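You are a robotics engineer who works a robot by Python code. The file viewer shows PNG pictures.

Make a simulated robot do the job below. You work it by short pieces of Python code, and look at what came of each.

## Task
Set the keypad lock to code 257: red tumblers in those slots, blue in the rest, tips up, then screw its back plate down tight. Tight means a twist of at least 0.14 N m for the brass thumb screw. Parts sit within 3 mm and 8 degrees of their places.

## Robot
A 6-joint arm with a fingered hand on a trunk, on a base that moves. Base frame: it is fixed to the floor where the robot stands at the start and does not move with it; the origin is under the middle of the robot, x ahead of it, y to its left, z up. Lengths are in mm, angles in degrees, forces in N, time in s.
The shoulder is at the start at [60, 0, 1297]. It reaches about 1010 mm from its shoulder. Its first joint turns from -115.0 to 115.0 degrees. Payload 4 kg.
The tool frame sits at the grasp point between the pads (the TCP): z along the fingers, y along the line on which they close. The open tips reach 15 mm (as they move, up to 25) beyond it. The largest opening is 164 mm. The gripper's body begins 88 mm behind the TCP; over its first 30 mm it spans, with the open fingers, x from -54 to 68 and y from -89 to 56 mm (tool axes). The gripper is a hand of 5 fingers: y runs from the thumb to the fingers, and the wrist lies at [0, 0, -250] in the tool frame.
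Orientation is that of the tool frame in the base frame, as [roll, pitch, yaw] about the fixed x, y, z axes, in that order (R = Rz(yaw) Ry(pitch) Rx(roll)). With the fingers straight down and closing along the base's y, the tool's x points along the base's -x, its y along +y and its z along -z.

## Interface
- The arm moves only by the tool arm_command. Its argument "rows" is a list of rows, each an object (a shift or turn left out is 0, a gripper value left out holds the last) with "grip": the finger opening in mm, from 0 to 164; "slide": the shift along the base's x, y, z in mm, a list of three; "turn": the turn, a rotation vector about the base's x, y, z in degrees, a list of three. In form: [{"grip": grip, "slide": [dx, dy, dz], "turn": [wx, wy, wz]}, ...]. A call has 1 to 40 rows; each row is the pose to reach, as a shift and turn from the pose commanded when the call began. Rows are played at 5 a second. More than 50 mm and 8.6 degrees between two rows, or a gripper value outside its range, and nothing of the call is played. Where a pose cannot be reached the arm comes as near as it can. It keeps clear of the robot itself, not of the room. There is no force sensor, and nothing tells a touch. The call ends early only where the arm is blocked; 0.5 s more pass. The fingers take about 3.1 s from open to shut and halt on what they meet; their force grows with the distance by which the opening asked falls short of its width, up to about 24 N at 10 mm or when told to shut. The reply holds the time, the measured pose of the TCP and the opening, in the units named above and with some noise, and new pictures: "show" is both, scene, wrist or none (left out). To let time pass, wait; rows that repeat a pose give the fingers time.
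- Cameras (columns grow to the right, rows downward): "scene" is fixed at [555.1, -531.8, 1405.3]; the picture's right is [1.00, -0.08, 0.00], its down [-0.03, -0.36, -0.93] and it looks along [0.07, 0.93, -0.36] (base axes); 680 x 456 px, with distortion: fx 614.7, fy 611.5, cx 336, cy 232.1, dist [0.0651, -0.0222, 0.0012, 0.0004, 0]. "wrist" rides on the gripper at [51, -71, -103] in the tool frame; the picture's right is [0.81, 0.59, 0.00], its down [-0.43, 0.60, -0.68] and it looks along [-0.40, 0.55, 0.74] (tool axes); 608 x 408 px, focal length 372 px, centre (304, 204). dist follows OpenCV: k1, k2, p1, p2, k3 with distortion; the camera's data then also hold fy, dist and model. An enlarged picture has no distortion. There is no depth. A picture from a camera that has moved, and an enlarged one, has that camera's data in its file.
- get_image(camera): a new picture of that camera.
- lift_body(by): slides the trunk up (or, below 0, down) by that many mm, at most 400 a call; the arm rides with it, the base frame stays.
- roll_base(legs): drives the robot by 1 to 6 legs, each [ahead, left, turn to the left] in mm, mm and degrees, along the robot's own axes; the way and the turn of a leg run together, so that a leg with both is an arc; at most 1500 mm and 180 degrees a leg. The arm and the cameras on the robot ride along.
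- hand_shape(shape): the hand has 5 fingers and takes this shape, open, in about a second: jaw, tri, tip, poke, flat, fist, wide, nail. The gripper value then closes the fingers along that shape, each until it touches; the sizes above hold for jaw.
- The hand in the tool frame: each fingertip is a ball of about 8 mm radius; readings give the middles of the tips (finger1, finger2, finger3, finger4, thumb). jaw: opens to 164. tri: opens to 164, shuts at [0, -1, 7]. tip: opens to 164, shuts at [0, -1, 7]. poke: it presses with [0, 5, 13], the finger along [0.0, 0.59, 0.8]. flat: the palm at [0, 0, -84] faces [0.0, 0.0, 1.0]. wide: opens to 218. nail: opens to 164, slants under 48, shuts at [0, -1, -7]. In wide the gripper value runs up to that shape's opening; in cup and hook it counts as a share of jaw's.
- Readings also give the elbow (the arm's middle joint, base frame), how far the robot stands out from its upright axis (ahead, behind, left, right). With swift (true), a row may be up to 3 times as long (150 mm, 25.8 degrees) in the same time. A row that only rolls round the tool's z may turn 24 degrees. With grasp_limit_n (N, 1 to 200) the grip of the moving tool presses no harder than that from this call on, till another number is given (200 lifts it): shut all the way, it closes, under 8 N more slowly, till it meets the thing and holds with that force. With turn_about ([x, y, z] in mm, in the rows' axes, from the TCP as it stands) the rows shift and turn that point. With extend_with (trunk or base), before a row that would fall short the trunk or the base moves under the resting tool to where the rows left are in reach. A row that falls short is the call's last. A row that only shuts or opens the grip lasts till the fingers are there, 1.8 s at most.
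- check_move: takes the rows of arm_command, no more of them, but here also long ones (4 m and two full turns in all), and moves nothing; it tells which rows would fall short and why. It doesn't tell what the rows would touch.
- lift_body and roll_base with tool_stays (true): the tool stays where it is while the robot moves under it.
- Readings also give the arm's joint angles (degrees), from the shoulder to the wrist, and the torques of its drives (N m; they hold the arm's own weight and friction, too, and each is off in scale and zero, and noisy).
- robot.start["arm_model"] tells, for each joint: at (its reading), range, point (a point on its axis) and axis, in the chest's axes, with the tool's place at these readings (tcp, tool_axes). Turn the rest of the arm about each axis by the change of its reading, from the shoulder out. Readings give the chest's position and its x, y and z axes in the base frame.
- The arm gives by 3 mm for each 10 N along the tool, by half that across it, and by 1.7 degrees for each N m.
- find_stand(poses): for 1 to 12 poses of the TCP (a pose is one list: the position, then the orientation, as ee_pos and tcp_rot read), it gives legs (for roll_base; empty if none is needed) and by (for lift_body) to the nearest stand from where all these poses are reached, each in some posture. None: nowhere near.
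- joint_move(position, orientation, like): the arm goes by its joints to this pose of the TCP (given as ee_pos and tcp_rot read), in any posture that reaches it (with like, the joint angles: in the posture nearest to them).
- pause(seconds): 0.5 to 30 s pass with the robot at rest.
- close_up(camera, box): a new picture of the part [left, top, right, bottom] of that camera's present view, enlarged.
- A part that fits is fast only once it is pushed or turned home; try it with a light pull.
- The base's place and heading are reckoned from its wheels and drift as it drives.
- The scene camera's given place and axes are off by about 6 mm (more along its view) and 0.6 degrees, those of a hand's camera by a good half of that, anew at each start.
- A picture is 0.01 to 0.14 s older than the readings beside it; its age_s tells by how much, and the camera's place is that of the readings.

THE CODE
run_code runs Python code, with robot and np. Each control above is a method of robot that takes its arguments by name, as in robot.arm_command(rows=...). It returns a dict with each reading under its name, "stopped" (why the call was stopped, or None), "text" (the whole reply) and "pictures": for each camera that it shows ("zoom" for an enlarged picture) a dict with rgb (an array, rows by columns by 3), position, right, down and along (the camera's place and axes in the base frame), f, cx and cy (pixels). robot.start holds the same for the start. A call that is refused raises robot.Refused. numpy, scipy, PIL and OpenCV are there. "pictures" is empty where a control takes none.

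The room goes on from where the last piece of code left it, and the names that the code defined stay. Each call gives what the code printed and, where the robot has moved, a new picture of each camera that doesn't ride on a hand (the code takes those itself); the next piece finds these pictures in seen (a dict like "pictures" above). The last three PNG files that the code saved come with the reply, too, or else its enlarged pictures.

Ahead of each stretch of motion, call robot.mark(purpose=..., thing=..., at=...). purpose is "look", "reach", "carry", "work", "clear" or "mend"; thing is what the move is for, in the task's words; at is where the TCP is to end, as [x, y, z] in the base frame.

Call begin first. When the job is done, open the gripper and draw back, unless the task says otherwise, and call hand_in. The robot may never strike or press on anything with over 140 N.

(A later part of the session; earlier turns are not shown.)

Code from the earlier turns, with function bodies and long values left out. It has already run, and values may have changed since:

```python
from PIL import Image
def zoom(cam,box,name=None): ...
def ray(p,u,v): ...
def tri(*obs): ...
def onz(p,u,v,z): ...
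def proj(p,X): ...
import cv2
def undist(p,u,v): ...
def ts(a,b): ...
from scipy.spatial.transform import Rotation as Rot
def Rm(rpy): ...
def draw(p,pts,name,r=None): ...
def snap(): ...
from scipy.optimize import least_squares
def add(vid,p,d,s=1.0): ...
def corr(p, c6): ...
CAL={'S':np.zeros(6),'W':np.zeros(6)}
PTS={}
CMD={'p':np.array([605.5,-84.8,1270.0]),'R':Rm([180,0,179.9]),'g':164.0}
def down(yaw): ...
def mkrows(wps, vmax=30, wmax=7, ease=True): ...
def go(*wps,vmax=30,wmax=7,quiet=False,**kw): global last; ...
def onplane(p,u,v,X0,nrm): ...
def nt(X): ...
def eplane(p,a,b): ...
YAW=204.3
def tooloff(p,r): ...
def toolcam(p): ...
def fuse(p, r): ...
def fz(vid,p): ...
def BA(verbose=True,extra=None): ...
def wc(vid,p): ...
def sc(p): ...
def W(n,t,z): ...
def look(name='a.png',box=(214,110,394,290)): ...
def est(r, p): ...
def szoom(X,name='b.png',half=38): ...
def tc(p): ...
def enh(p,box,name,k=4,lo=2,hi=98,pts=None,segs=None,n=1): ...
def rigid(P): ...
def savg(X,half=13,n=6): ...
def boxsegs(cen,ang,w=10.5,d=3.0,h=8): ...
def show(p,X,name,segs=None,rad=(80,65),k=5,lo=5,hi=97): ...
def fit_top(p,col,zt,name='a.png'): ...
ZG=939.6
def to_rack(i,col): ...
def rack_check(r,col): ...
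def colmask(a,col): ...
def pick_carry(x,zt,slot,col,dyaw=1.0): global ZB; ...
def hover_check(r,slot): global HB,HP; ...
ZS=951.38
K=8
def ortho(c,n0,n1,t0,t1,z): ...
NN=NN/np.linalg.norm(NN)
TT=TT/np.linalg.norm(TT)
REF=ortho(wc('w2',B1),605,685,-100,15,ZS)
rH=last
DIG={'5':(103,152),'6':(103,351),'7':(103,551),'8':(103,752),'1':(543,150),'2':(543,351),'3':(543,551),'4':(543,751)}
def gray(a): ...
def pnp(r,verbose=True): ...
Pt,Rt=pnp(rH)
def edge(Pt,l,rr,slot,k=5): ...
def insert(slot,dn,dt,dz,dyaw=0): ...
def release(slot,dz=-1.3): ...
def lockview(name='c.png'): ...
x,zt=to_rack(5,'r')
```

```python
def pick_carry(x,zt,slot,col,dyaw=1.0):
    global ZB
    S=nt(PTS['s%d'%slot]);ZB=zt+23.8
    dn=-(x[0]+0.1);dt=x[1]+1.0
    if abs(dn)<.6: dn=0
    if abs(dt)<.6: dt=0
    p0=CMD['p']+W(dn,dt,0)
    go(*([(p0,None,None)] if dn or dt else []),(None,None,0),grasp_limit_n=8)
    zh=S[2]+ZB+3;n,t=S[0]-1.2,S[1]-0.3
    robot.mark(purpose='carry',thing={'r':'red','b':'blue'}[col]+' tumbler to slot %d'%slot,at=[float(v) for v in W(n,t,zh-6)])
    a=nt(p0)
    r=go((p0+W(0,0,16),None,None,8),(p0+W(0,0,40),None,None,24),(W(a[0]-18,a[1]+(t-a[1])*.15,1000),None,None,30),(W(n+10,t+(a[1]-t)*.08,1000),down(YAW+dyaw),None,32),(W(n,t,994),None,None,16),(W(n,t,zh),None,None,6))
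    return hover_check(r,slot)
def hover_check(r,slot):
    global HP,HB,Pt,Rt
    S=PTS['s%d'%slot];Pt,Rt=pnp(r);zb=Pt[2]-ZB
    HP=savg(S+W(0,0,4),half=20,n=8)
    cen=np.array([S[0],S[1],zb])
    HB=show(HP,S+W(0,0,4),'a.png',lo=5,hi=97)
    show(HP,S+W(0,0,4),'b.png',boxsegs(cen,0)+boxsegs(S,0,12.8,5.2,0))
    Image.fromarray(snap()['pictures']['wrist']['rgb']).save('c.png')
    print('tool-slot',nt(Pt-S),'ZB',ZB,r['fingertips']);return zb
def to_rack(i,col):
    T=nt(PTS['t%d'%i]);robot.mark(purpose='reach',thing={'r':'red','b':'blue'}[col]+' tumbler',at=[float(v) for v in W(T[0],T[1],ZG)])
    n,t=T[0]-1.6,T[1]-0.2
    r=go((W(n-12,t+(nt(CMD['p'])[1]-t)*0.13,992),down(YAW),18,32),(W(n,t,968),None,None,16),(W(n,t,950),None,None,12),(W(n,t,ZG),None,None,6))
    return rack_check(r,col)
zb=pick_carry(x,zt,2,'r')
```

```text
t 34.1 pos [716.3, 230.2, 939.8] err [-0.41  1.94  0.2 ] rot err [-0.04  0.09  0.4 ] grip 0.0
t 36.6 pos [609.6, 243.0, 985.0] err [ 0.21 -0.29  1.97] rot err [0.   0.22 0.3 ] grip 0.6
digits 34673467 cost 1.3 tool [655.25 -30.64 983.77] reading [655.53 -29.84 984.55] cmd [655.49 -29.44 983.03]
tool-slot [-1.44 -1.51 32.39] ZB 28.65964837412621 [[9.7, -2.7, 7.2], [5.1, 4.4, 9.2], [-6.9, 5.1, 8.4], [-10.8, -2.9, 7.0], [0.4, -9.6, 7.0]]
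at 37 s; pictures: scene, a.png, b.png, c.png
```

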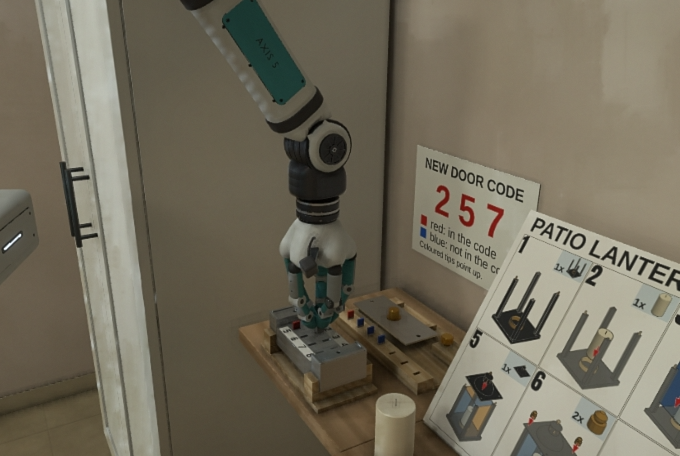

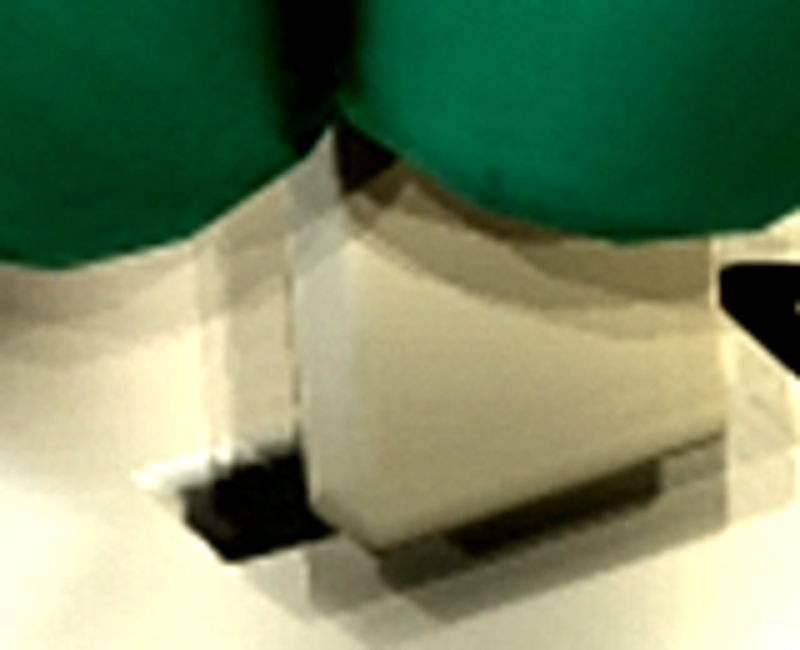

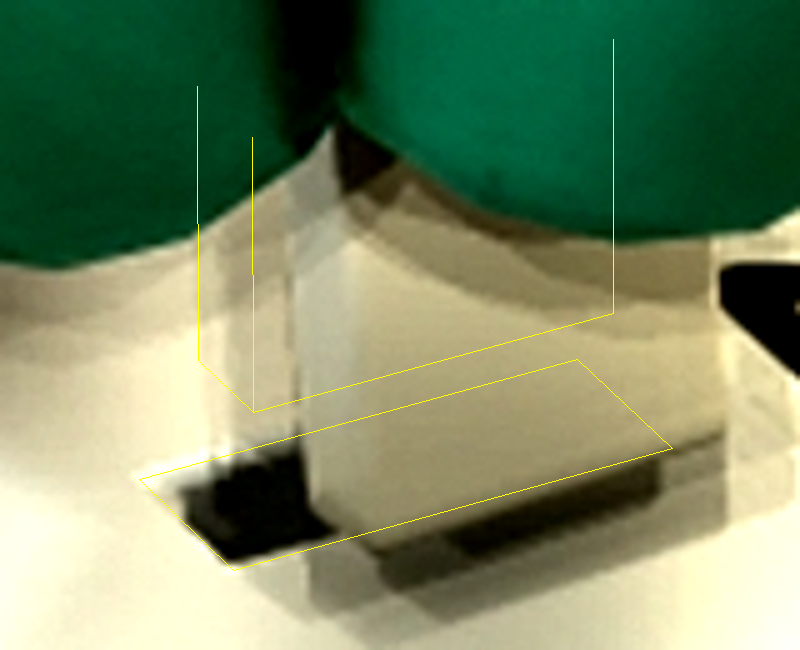

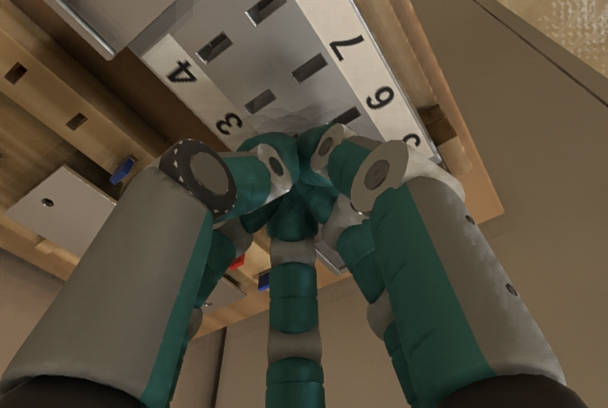

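```python
rH=last
T1=zoom('wrist',[254,140,356,208],'c.png')
HP=savg(PTS['s2']+W(0,0,4),half=20,n=12)
HB=show(HP,PTS['s2']+W(1,-2,6),'a.png',lo=2,hi=99,rad=(66,54),k=6);print(HB)
Image.fromarray(HP['rgb'].astype(np.uint8)).save('b.png')
```

```text
(290, 163, 422, 271)
at 37 s; pictures: c.png, a.png, b.png
```

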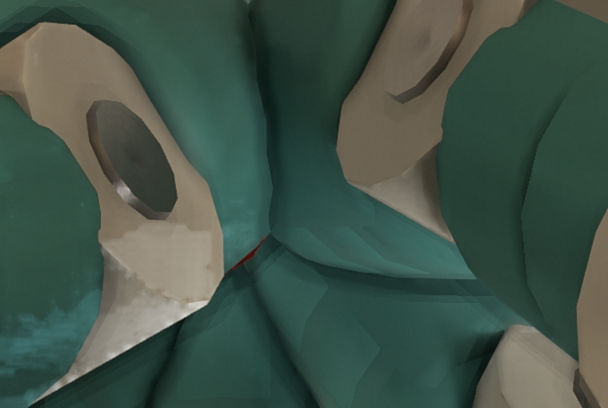

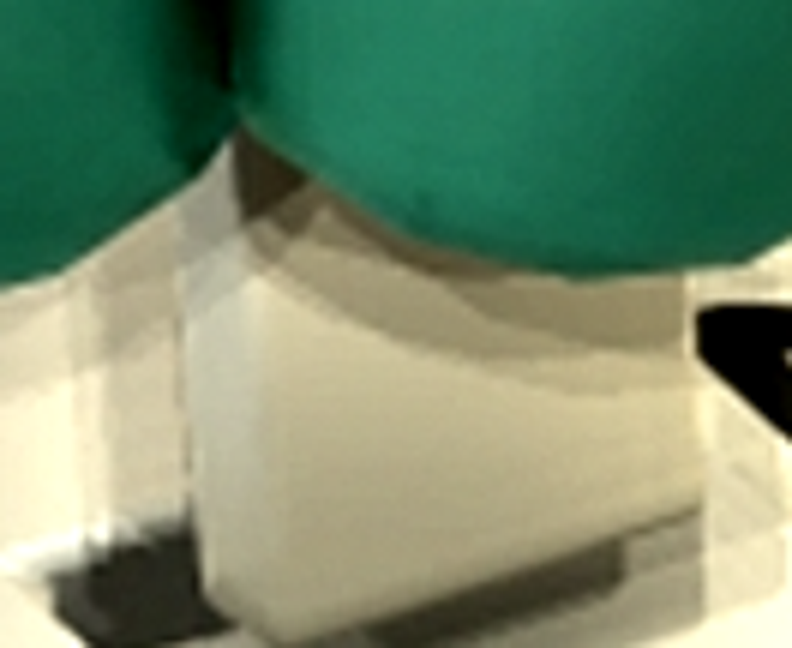

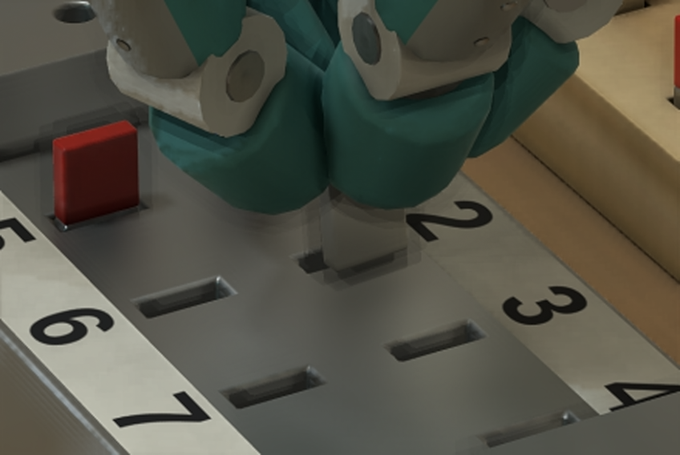

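```python
def fit_held(corners,edgepts,k,slot):
    # corners: dict BL (back-left), FL, FR in enhanced px; edgepts: dict of upper points on those edges
    c=sc(HP);f=lambda q:np.array([HB[0]+q[0]/k-.5,HB[1]+q[1]/k-.5]);loc={'BL':(-5.2,1.45),'FL':(-5.2,-1.45),'FR':(5.2,-1.45)}
    B=np.array([NN,TT,[0,0,1]]).T
    Rh=B.T@Rt@down(YAW).T@B   # hand's turn from nominal, in n,t,z
    def pose(x):
        R=Rot.from_euler('xyz',x[3:],degrees=True).as_matrix();piv=Rh@np.array([x[0],x[1],-7])
        return R,piv+R@[0,0,-x[2]]
    def res(x):
        R,b=pose(x);o=[(x[0]-.9)/.6,(x[1]+1.0)/.6,(x[2]-(ZB-7))/.9,x[3]/12,x[4]/4,x[5]/5]
        for n,(a,d) in loc.items():
            P0=proj(c,Pt+B@(b+R@[a,d,0]));P1=proj(c,Pt+B@(b+R@[a,d,10]))
            if n in corners: o+=list((P0-f(corners[n]))/.8)
            if n in edgepts:
                e=(P1-P0)/np.linalg.norm(P1-P0);q=f(edgepts[n])-P0;o.append((q[0]*e[1]-q[1]*e[0])/.6)
        return np.array(o)
    s=least_squares(res,[.9,-1,21.5,0,0,0]);R,b=pose(s.x)
    C=np.linalg.inv(s.jac.T@s.jac);J=np.array([(pose(s.x+d*1e-3)[1]-b)/1e-3 for d in np.eye(6)]).T
    print('fit',s.x,'+-',np.sqrt(np.diag(C)),'cost',round(s.cost,2))
    off=nt(Pt-PTS['s%d'%slot])+b;print('end from tool',b,'end from slot',off,'+-',np.sqrt(np.diag(J@C@J.T)))
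    return s.x,b,off
xf,b,off=fit_held({'BL':(205,592),'FL':(281,648),'FR':(705,503)},{'BL':(175,215),'FL':(235,150),'FR':(686,280)},6,2)
```

```text
fit [ 1.05 -1.58 23.12 -5.43 -2.23  1.08] +- [0.27 0.51 0.47 1.98 0.93 0.93] cost 5.05
end from tool [  2.    -3.72 -30.01] end from slot [ 0.56 -5.22  2.39] +- [0.44 0.82 0.51]
at 37 s; pictures: none, as the robot has not moved
```

```python
Bnt=np.array([NN,TT,[0,0,1]]).T
def end_pose(b,off,target,dR):
    # TCP command that puts the held end (now at off from the slot) at target, with the hand turned by dR (n,t,z axes)
    return CMD['p']+Bnt@(np.array(target)-off+b-dR@b), Bnt@dR@Bnt.T@CMD['R']
dR=Rot.from_euler('xyz',[5,2,-1],degrees=True).as_matrix()
p1,R1=end_pose(b,off,[-1.1,-2.0,1.6],dR)
r=go((p1,R1,None,2),wmax=3)
zb=hover_check(r,2)
HB=show(HP,PTS['s2']+W(0,-1,5),'a.png',lo=2,hi=99,rad=(66,54),k=6);print(HB)
```

```text
t 37.4 pos [609.6, 244.1, 982.4] err [ 1.    0.5  -0.11] rot err [-0.33  0.16  0.21] grip 0.4
digits 3467367 cost 0.5 tool [655.87 -29.66 982.48] reading [655.69 -29.72 982.93] cmd [654.91 -28.83 982.51]
tool-slot [-0.83 -0.53 31.11] ZB 28.65964837412621 [[10.2, -3.2, 7.1], [4.5, 3.9, 9.4], [-6.9, 5.1, 8.4], [-11.7, -2.9, 7.6], [0.4, -9.6, 7.0]]
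(280, 168, 412, 276)
at 37 s; pictures: scene, b.png, c.png, a.png
```

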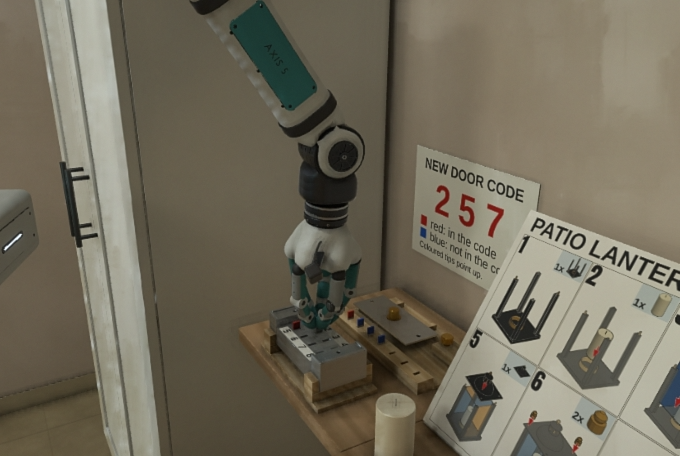

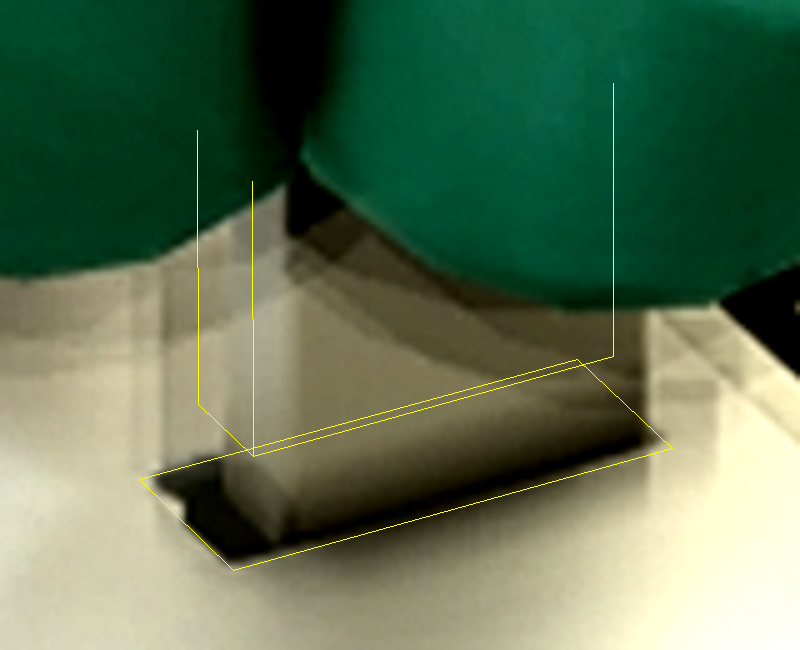

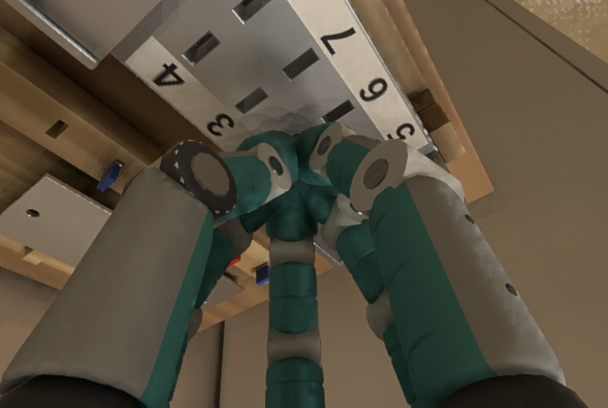

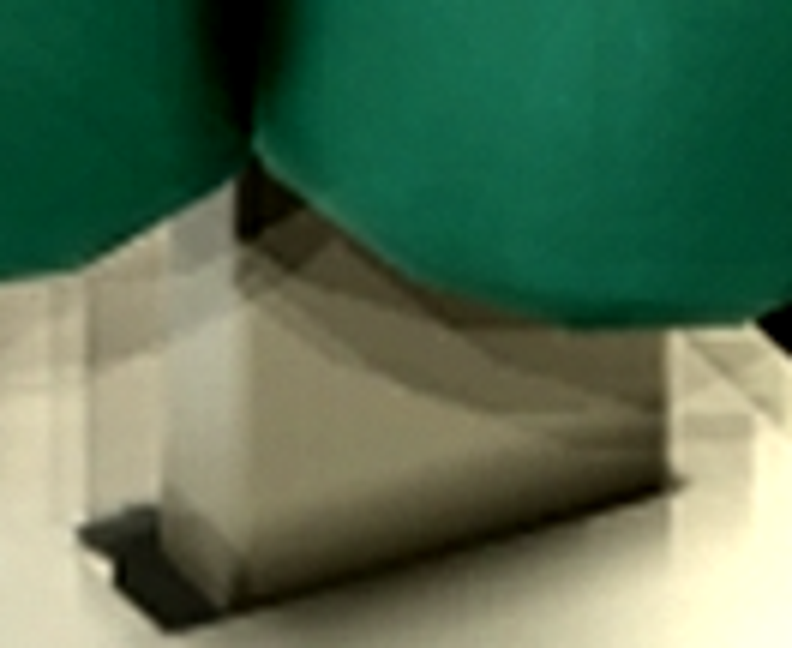

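```python
def insert(slot,dn,dt,dz,dyaw=0,z1=-0.7):
    p0=CMD['p'].copy();R1=Rot.from_euler('z',dyaw,degrees=True).as_matrix()@CMD['R']
    r=go((p0+W(dn,dt,z1),R1,None,4),(p0+W(dn,dt,dz),None,None,1.8))
    S=PTS['s%d'%slot];G=savg(S+W(0,0,4),half=20)
    Pt,Rt=pnp(r);print('tool-slot',nt(Pt-S))
    show(G,S+W(0,0,5),'a.png',boxsegs(S,0));Image.fromarray(G['rgb'].astype(np.uint8)).save('b.png')
    look('c.png');print(r['fingertips'])
insert(2,-0.1,1.9,-4.6,z1=-0.4)
```

```text
t 38.7 pos [607.9, 245.2, 978.7] err [ 0.17 -0.09  0.79] rot err [-0.33  0.16  0.21] grip 0.7
digits 3467367 cost 0.3 tool [655.28 -27.88 977.64] reading [655.1  -27.53 977.67] cmd [654.81 -26.93 977.91]
tool-slot [-1.41  1.26 26.27]
[[10.2, -3.2, 7.1], [4.5, 3.9, 9.4], [-6.9, 5.1, 8.4], [-10.5, -4.3, 8.5], [0.4, -9.6, 7.0]]
at 39 s; pictures: scene, a.png, b.png, c.png
```

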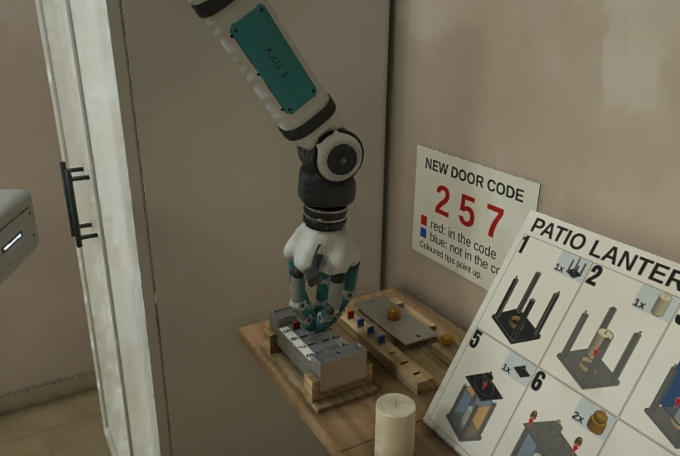

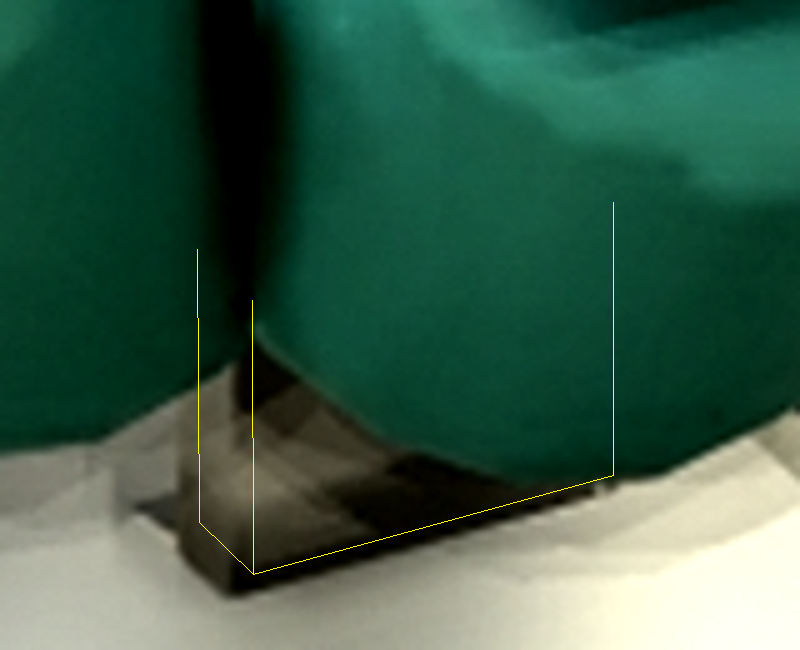

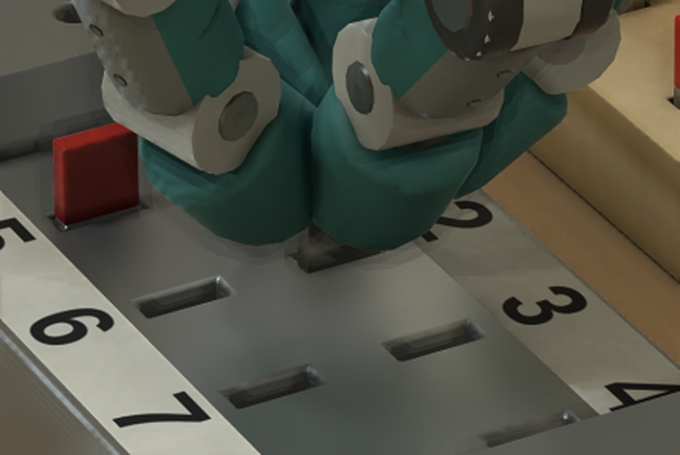

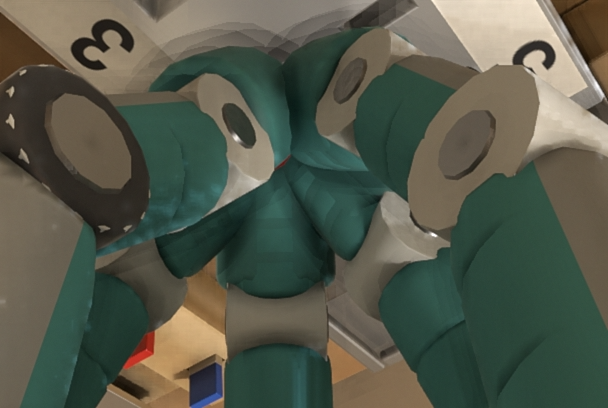

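```python
release(2,-1.0)
ZG=938.5
x,zt=to_rack(4,'b');lockview()
```

```text
t 40.8 pos [607.5, 243.3, 994.6] err [-0.23 -1.99 -1.31] rot err [-0.33  0.16  0.21] grip 15.7
t 42.8 pos [705.7, 254.3, 938.5] err [ 0.89 -0.74  0.  ] rot err [0.14 0.17 0.1 ] grip 17.1
tool [747.63 -59.19 938.22] cmd [747.28 -58.04 938.5 ] zt 3.3612343879805167 top in tool [-1.08  1.42 -2.43] 2692.6392156862744
at 43 s; pictures: scene, a.png, b.png, c.png
```

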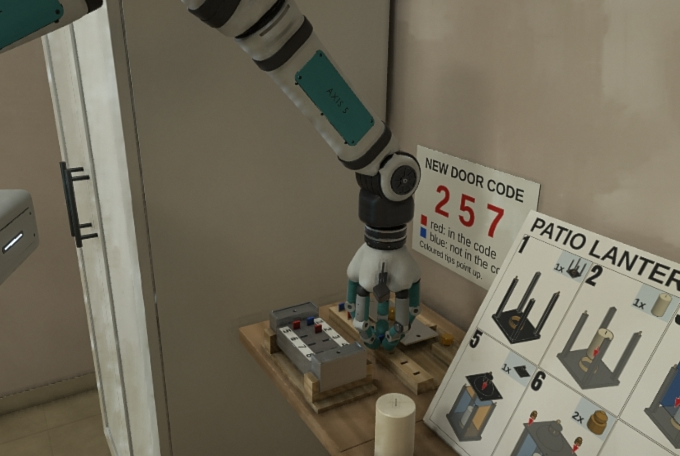

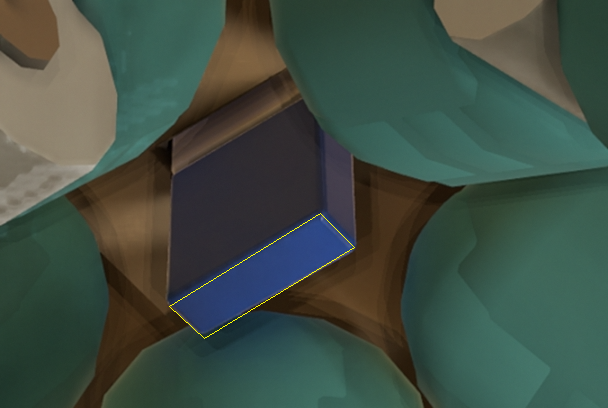

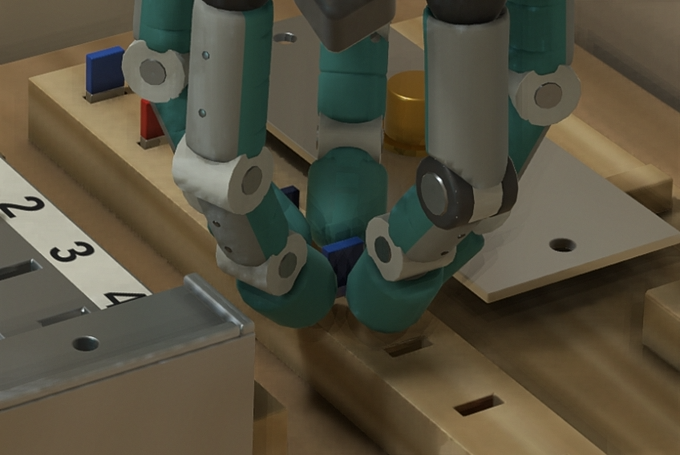

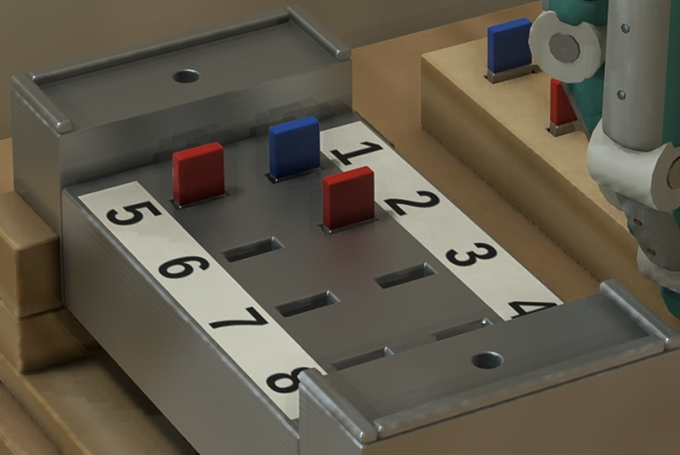

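```python
zb=pick_carry(x-np.array([-0.3,0.4,0]),zt,6,'b')
HB=show(HP,PTS['s6']+W(0,0,6),'a.png',lo=2,hi=99,rad=(66,54),k=6);print(HB)
```

```text
t 44.1 pos [704.6, 257.6, 939.7] err [-0.    0.44  1.2 ] rot err [0.14 0.17 0.1 ] grip 0.0
t 46.7 pos [588.7, 234.0, 980.9] err [ 0.26  0.23 -0.64] rot err [-0.17  0.36  0.  ] grip 0.0
digits 8478 cost 0.8 tool [632.07 -30.31 980.58] reading [632.4  -29.61 980.92] cmd [632.49 -29.48 981.54]
tool-slot [-1.62 -1.13 29.21] ZB 27.161234387980517 [[10.7, -2.1, 8.7], [6.3, 6.7, 7.0], [-6.8, 7.2, 7.3], [-10.8, -1.6, 7.8], [-0.4, -8.4, 7.4]]
(275, 156, 407, 264)
at 47 s; pictures: scene, b.png, c.png, a.png
```

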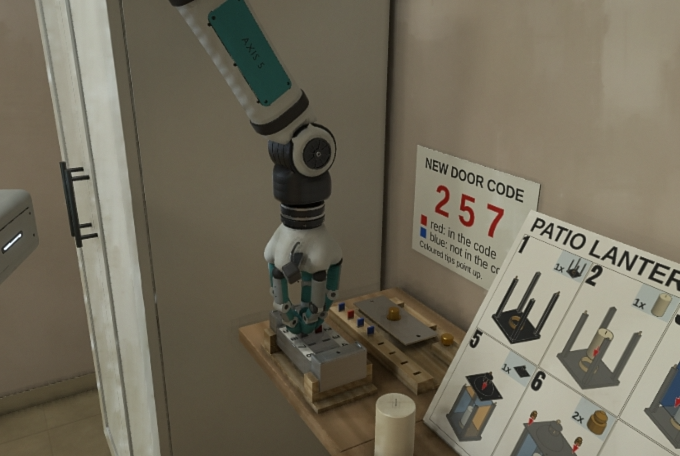

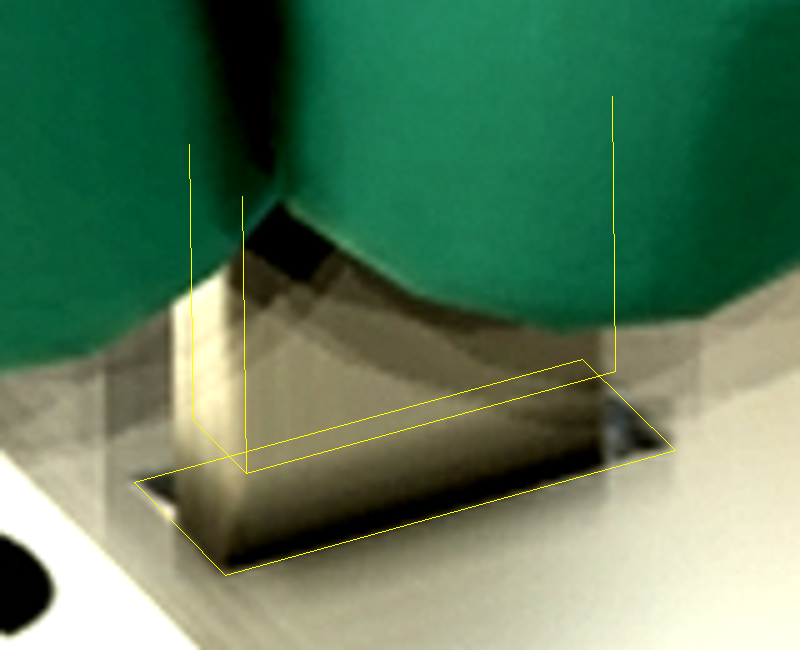

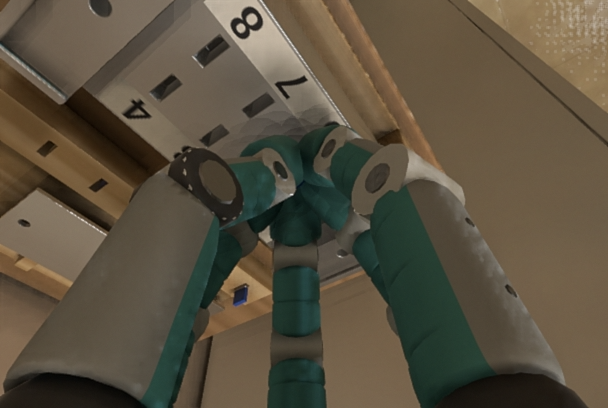

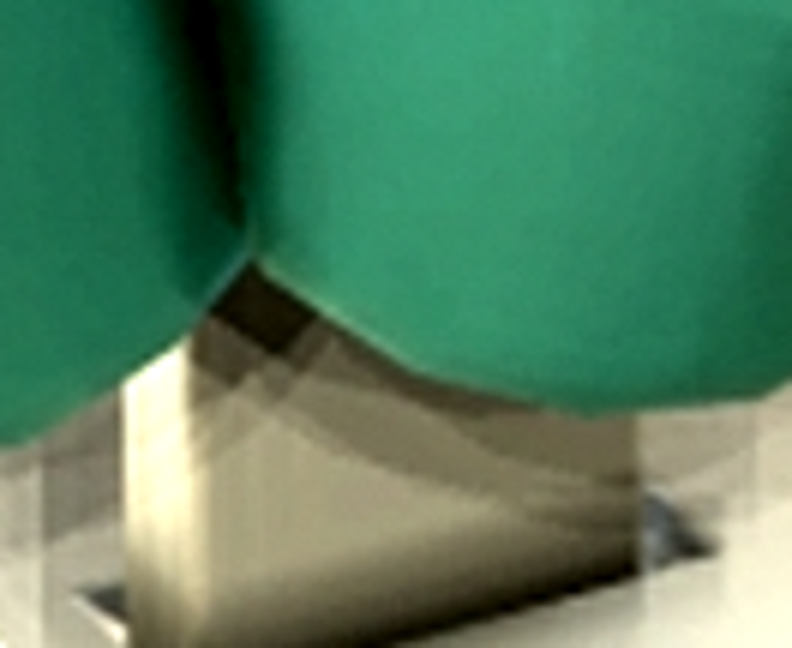

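```python
insert(6,1.3,1.6,-3.9,z1=0.0)
```

```text
t 47.7 pos [589.4, 235.8, 978.2] err [0.44 0.04 0.56] rot err [-0.3   0.41  0.  ] grip 0.0
digits 47 cost 0.3 tool [633.57 -28.27 977.43] reading [633.91 -28.48 977.96] cmd [633.79 -27.88 977.64]
tool-slot [-0.11  0.91 26.05]
[[10.7, -2.1, 8.7], [6.3, 6.7, 7.0], [-6.8, 7.2, 7.3], [-11.6, -1.5, 6.7], [-0.4, -8.4, 7.4]]
at 48 s; pictures: scene, a.png, b.png, c.png
```

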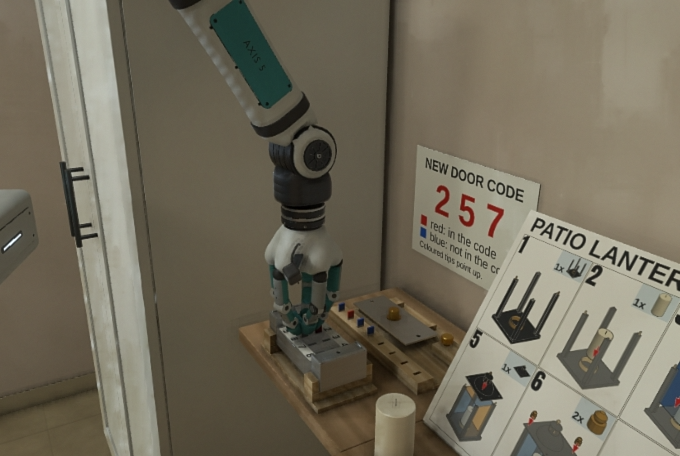

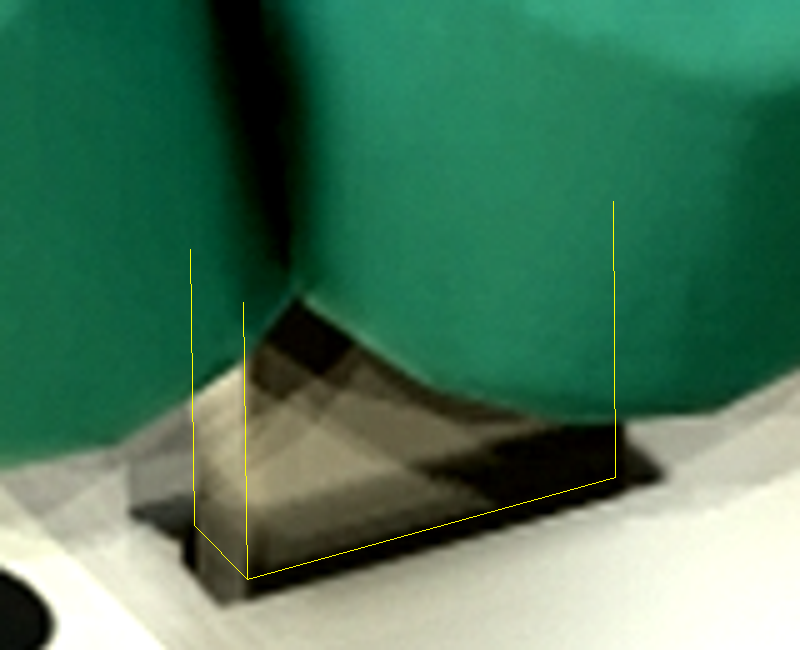

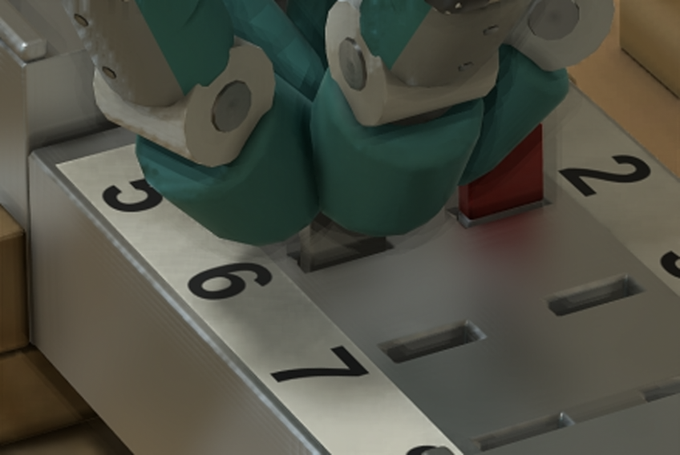

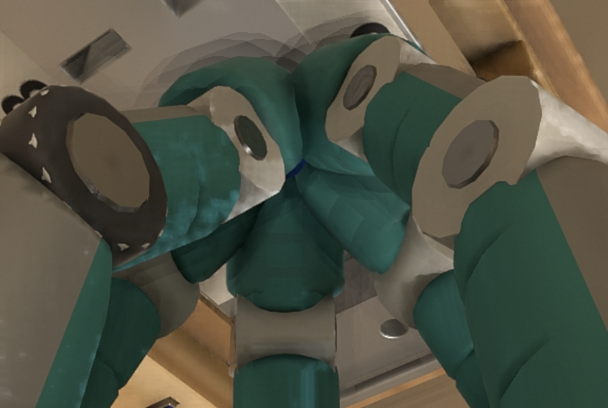

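```python
def to_rack(i,col):
    T=nt(PTS['t%d'%i]);robot.mark(purpose='reach',thing={'r':'red','b':'blue'}[col]+' tumbler',at=[float(v) for v in W(T[0],T[1],ZG)])
    n,t=T[0]-1.2,T[1]+0.3
    r=go((W(n-12,t+(nt(CMD['p'])[1]-t)*0.13,992),down(YAW),18,32),(W(n,t,968),None,None,16),(W(n,t,950),None,None,12),(W(n,t,ZG),None,None,6))
    return rack_check(r,col)
release(6,-1.2)
ZG=938.2
x,zt=to_rack(3,'b');lockview()
```

```text
t 49.8 pos [590.5, 235.9, 994.7] err [ 1.54  0.14 -0.94] rot err [-0.04  0.31 -0.  ] grip 16.2
t 52.1 pos [693.3, 281.5, 938.0] err [ 0.62 -1.04 -0.2 ] rot err [ 0.14  0.17 -0.  ] grip 18.0
tool [747.67 -29.46 938.1 ] cmd [747.56 -28.   938.2 ] zt 3.1510298130958745 top in tool [-1.52  1.44 -2.28] 238.78039215686275
at 52 s; pictures: scene, a.png, b.png, c.png
```

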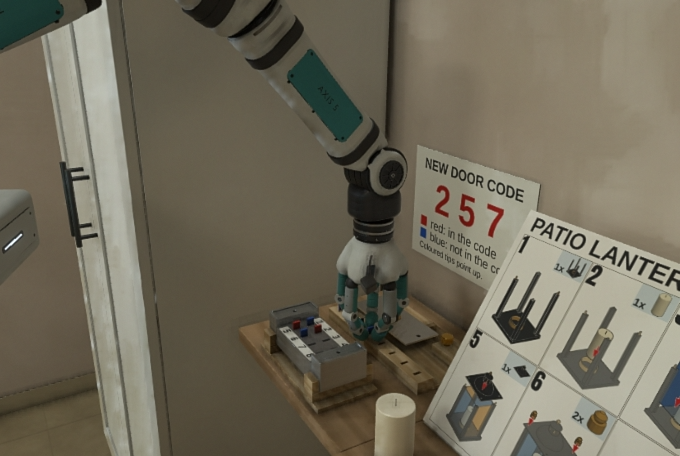

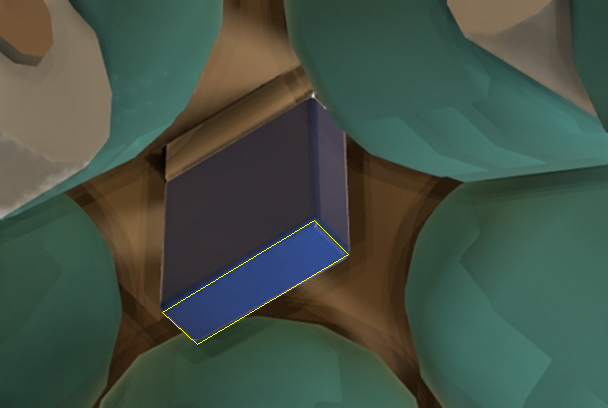

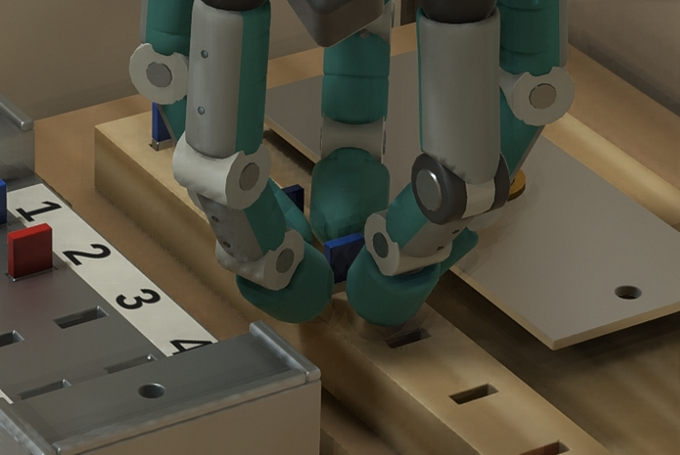

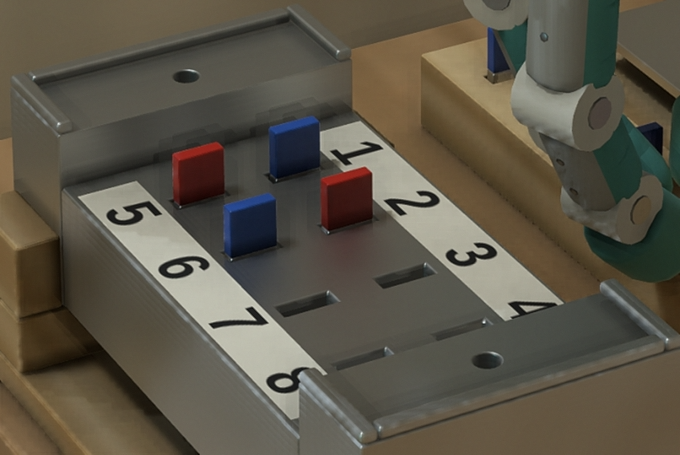

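```python
def pick_carry(x,zt,slot,col,dyaw=1.0):
    global ZB,HB
    S=nt(PTS['s%d'%slot]);ZB=zt+24.7
    dn=-(x[0]+0.4);dt=x[1]+0.6
    if abs(dn)<.6: dn=0
    if abs(dt)<.6: dt=0
    p0=CMD['p']+W(dn,dt,-0.3 if dn or dt else 0)
    go(*([(p0,None,None)] if dn or dt else []),(None,None,0),grasp_limit_n=8)
    zh=S[2]+ZB+3;n,t=S[0]-0.5,S[1]+0.7
    robot.mark(purpose='carry',thing={'r':'red','b':'blue'}[col]+' tumbler to slot %d'%slot,at=[float(v) for v in W(n,t,zh-6)])
    a=nt(p0)
    r=go((p0+W(0,0,16),None,None,8),(p0+W(0,0,40),None,None,24),(W(a[0]-18,a[1]+(t-a[1])*.15,1000),None,None,30),(W(n+10,t+(a[1]-t)*.08,1000),down(YAW+dyaw),None,32),(W(n,t,994),None,None,16),(W(n,t,zh),None,None,6))
    return hover_check(r,slot)
zb=pick_carry(x,zt,3,'b')
```

```text
t 53.6 pos [693.6, 282.6, 938.5] err [ 0.74 -2.25  0.6 ] rot err [ 0.1   0.26 -0.  ] grip 0.4
t 56.0 pos [619.7, 222.6, 982.3] err [-0.23  0.84  0.07] rot err [-0.36  0.05  0.  ] grip 0.4
digits 46784678 cost 1.7 tool [657.65 -53.86 982.07] reading [656.91 -52.88 982.46] cmd [656.23 -53.4  982.23]
tool-slot [ 0.92  0.24 30.69] ZB 27.851029813095874 [[11.0, -3.1, 8.4], [5.7, 5.9, 6.6], [-6.2, 6.2, 7.4], [-11.0, -3.0, 7.1], [0.4, -8.9, 7.4]]
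at 56 s; pictures: scene, a.png, b.png, c.png
```

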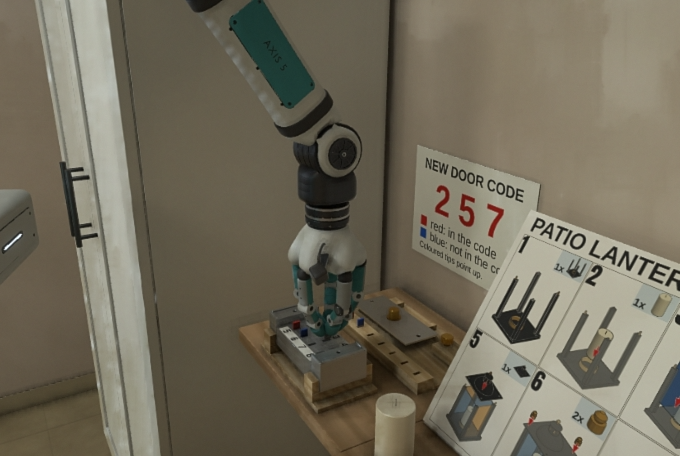

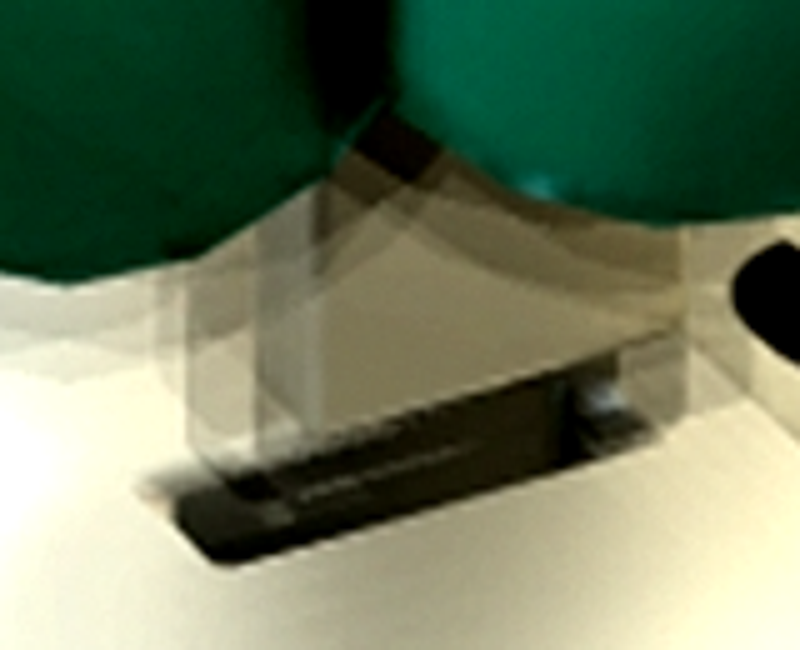

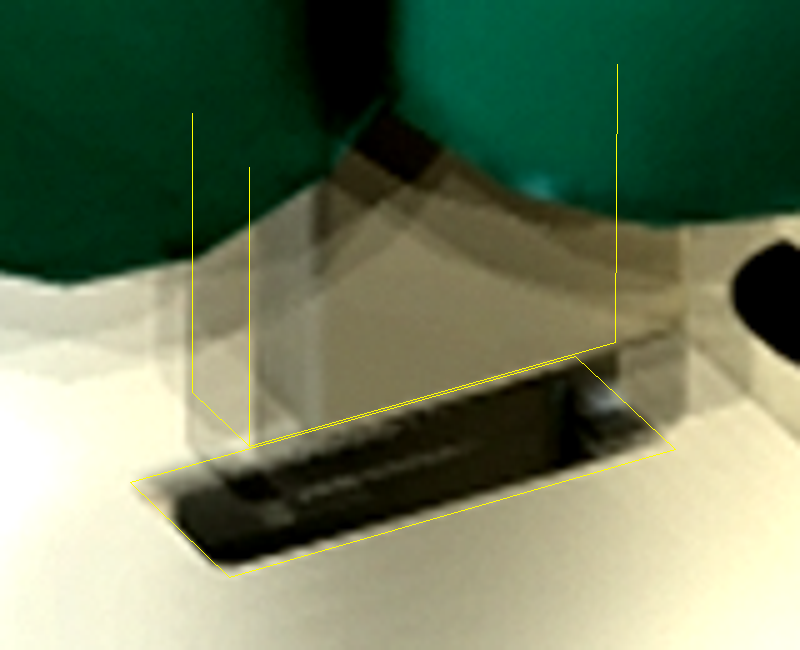

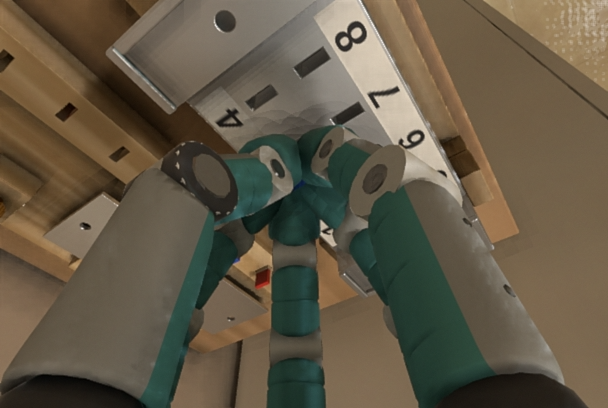

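```python
xf,b,off=fit_held({'BL':(256,385),'FL':(316,437),'FR':(685,325)},{'BL':(257,235),'FL':(322,190),'FR':(686,232)},5,3)
if abs(off[0])<2.5 and abs(off[1])<2 and abs(xf[3])<3:
    insert(3,-off[0],-off[1]+0.2,-(off[2]+3.0))
```

```text
fit [ 0.58 -1.07 21.    2.13 -1.17 -0.3 ] +- [0.31 0.51 0.54 2.04 0.92 0.89] cost 7.3
end from tool [  1.    -0.31 -27.98] end from slot [ 1.92 -0.07  2.71] +- [0.44 0.8  0.51]
t 57.0 pos [618.2, 220.3, 976.9] err [ 0.12 -0.91  0.38] rot err [-0.31 -0.04  0.  ] grip 0.5
digits 478478 cost 0.4 tool [654.86 -54.27 976.63] reading [654.72 -54.56 976.92] cmd [654.32 -53.13 976.52]
tool-slot [-1.88 -0.17 25.24]
[[9.5, -3.4, 8.0], [5.7, 5.9, 6.6], [-6.2, 6.2, 7.4], [-11.0, -3.0, 7.1], [0.4, -8.9, 7.4]]
at 57 s; pictures: scene, a.png, b.png, c.png
```

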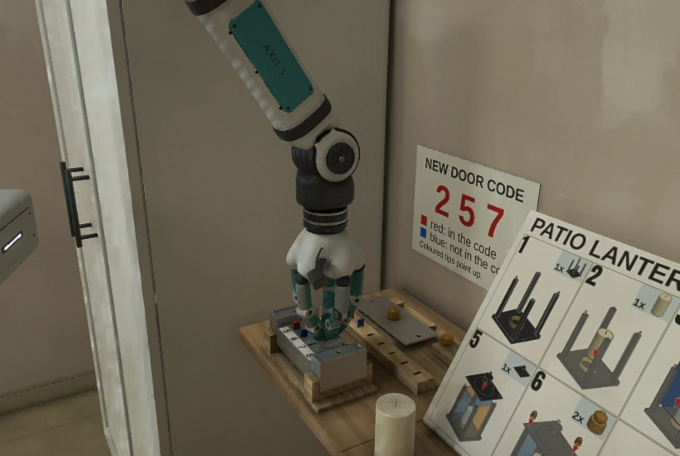

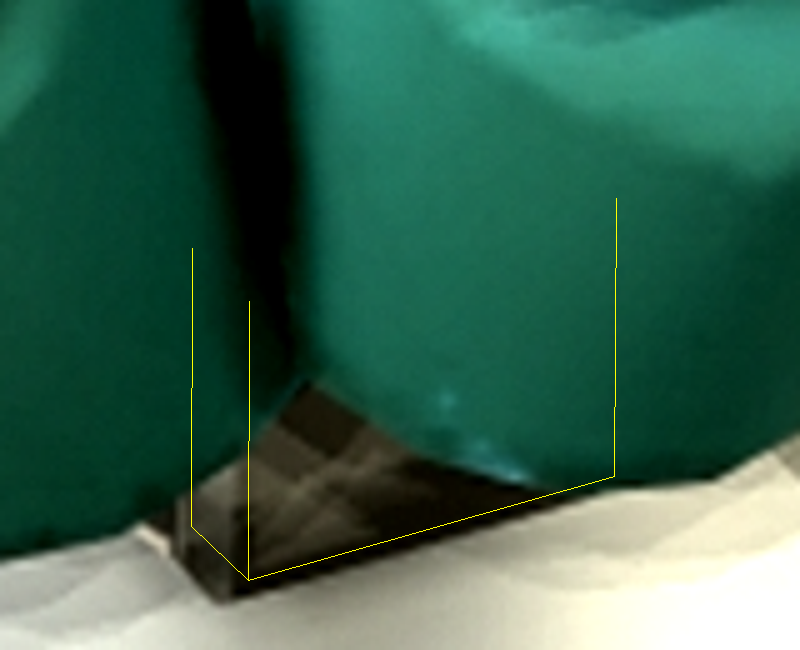

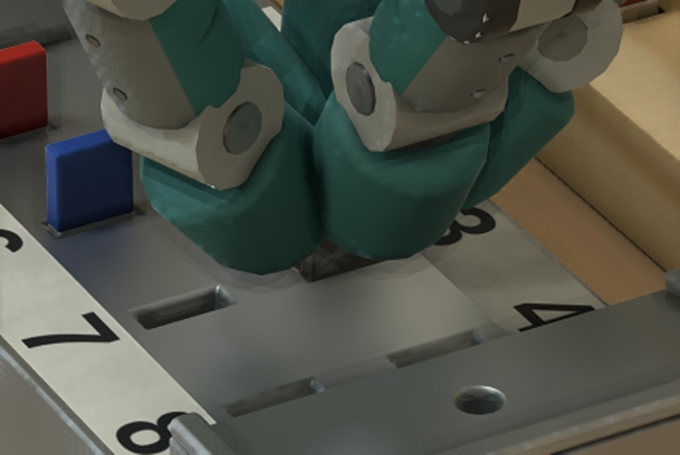

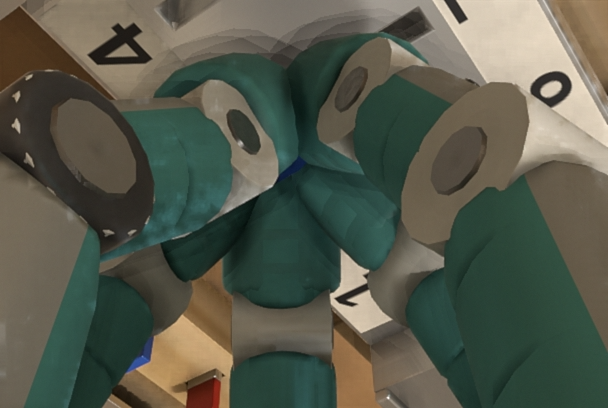

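```python
def to_rack(i,col):
    T=nt(PTS['t%d'%i]);robot.mark(purpose='reach',thing={'r':'red','b':'blue'}[col]+' tumbler',at=[float(v) for v in W(T[0],T[1],ZG)])
    n,t=T[0]-0.7,T[1]+1.2
    r=go((W(n-12,t+(nt(CMD['p'])[1]-t)*0.13,992),down(YAW),18,32),(W(n,t,968),None,None,16),(W(n,t,950),None,None,12),(W(n,t,ZG),None,None,6))
    return rack_check(r,col)
release(3,-0.8)
ZG=938.6
x,zt=to_rack(2,'b');lockview()
```

```text
t 59.0 pos [618.7, 222.7, 994.9] err [0.62 1.49 0.38] rot err [-0.45  0.01  0.  ] grip 16.7
t 61.2 pos [680.5, 309.3, 938.0] err [ 0.   -1.33 -0.6 ] rot err [-0.26  0.32  0.1 ] grip 17.2
tool [748.18   2.2  938.06] cmd [748.04   2.62 938.6 ] zt 3.3275921220424607 top in tool [-1.46  0.45 -1.03] 2864.937254901961
at 61 s; pictures: scene, a.png, b.png, c.png
```

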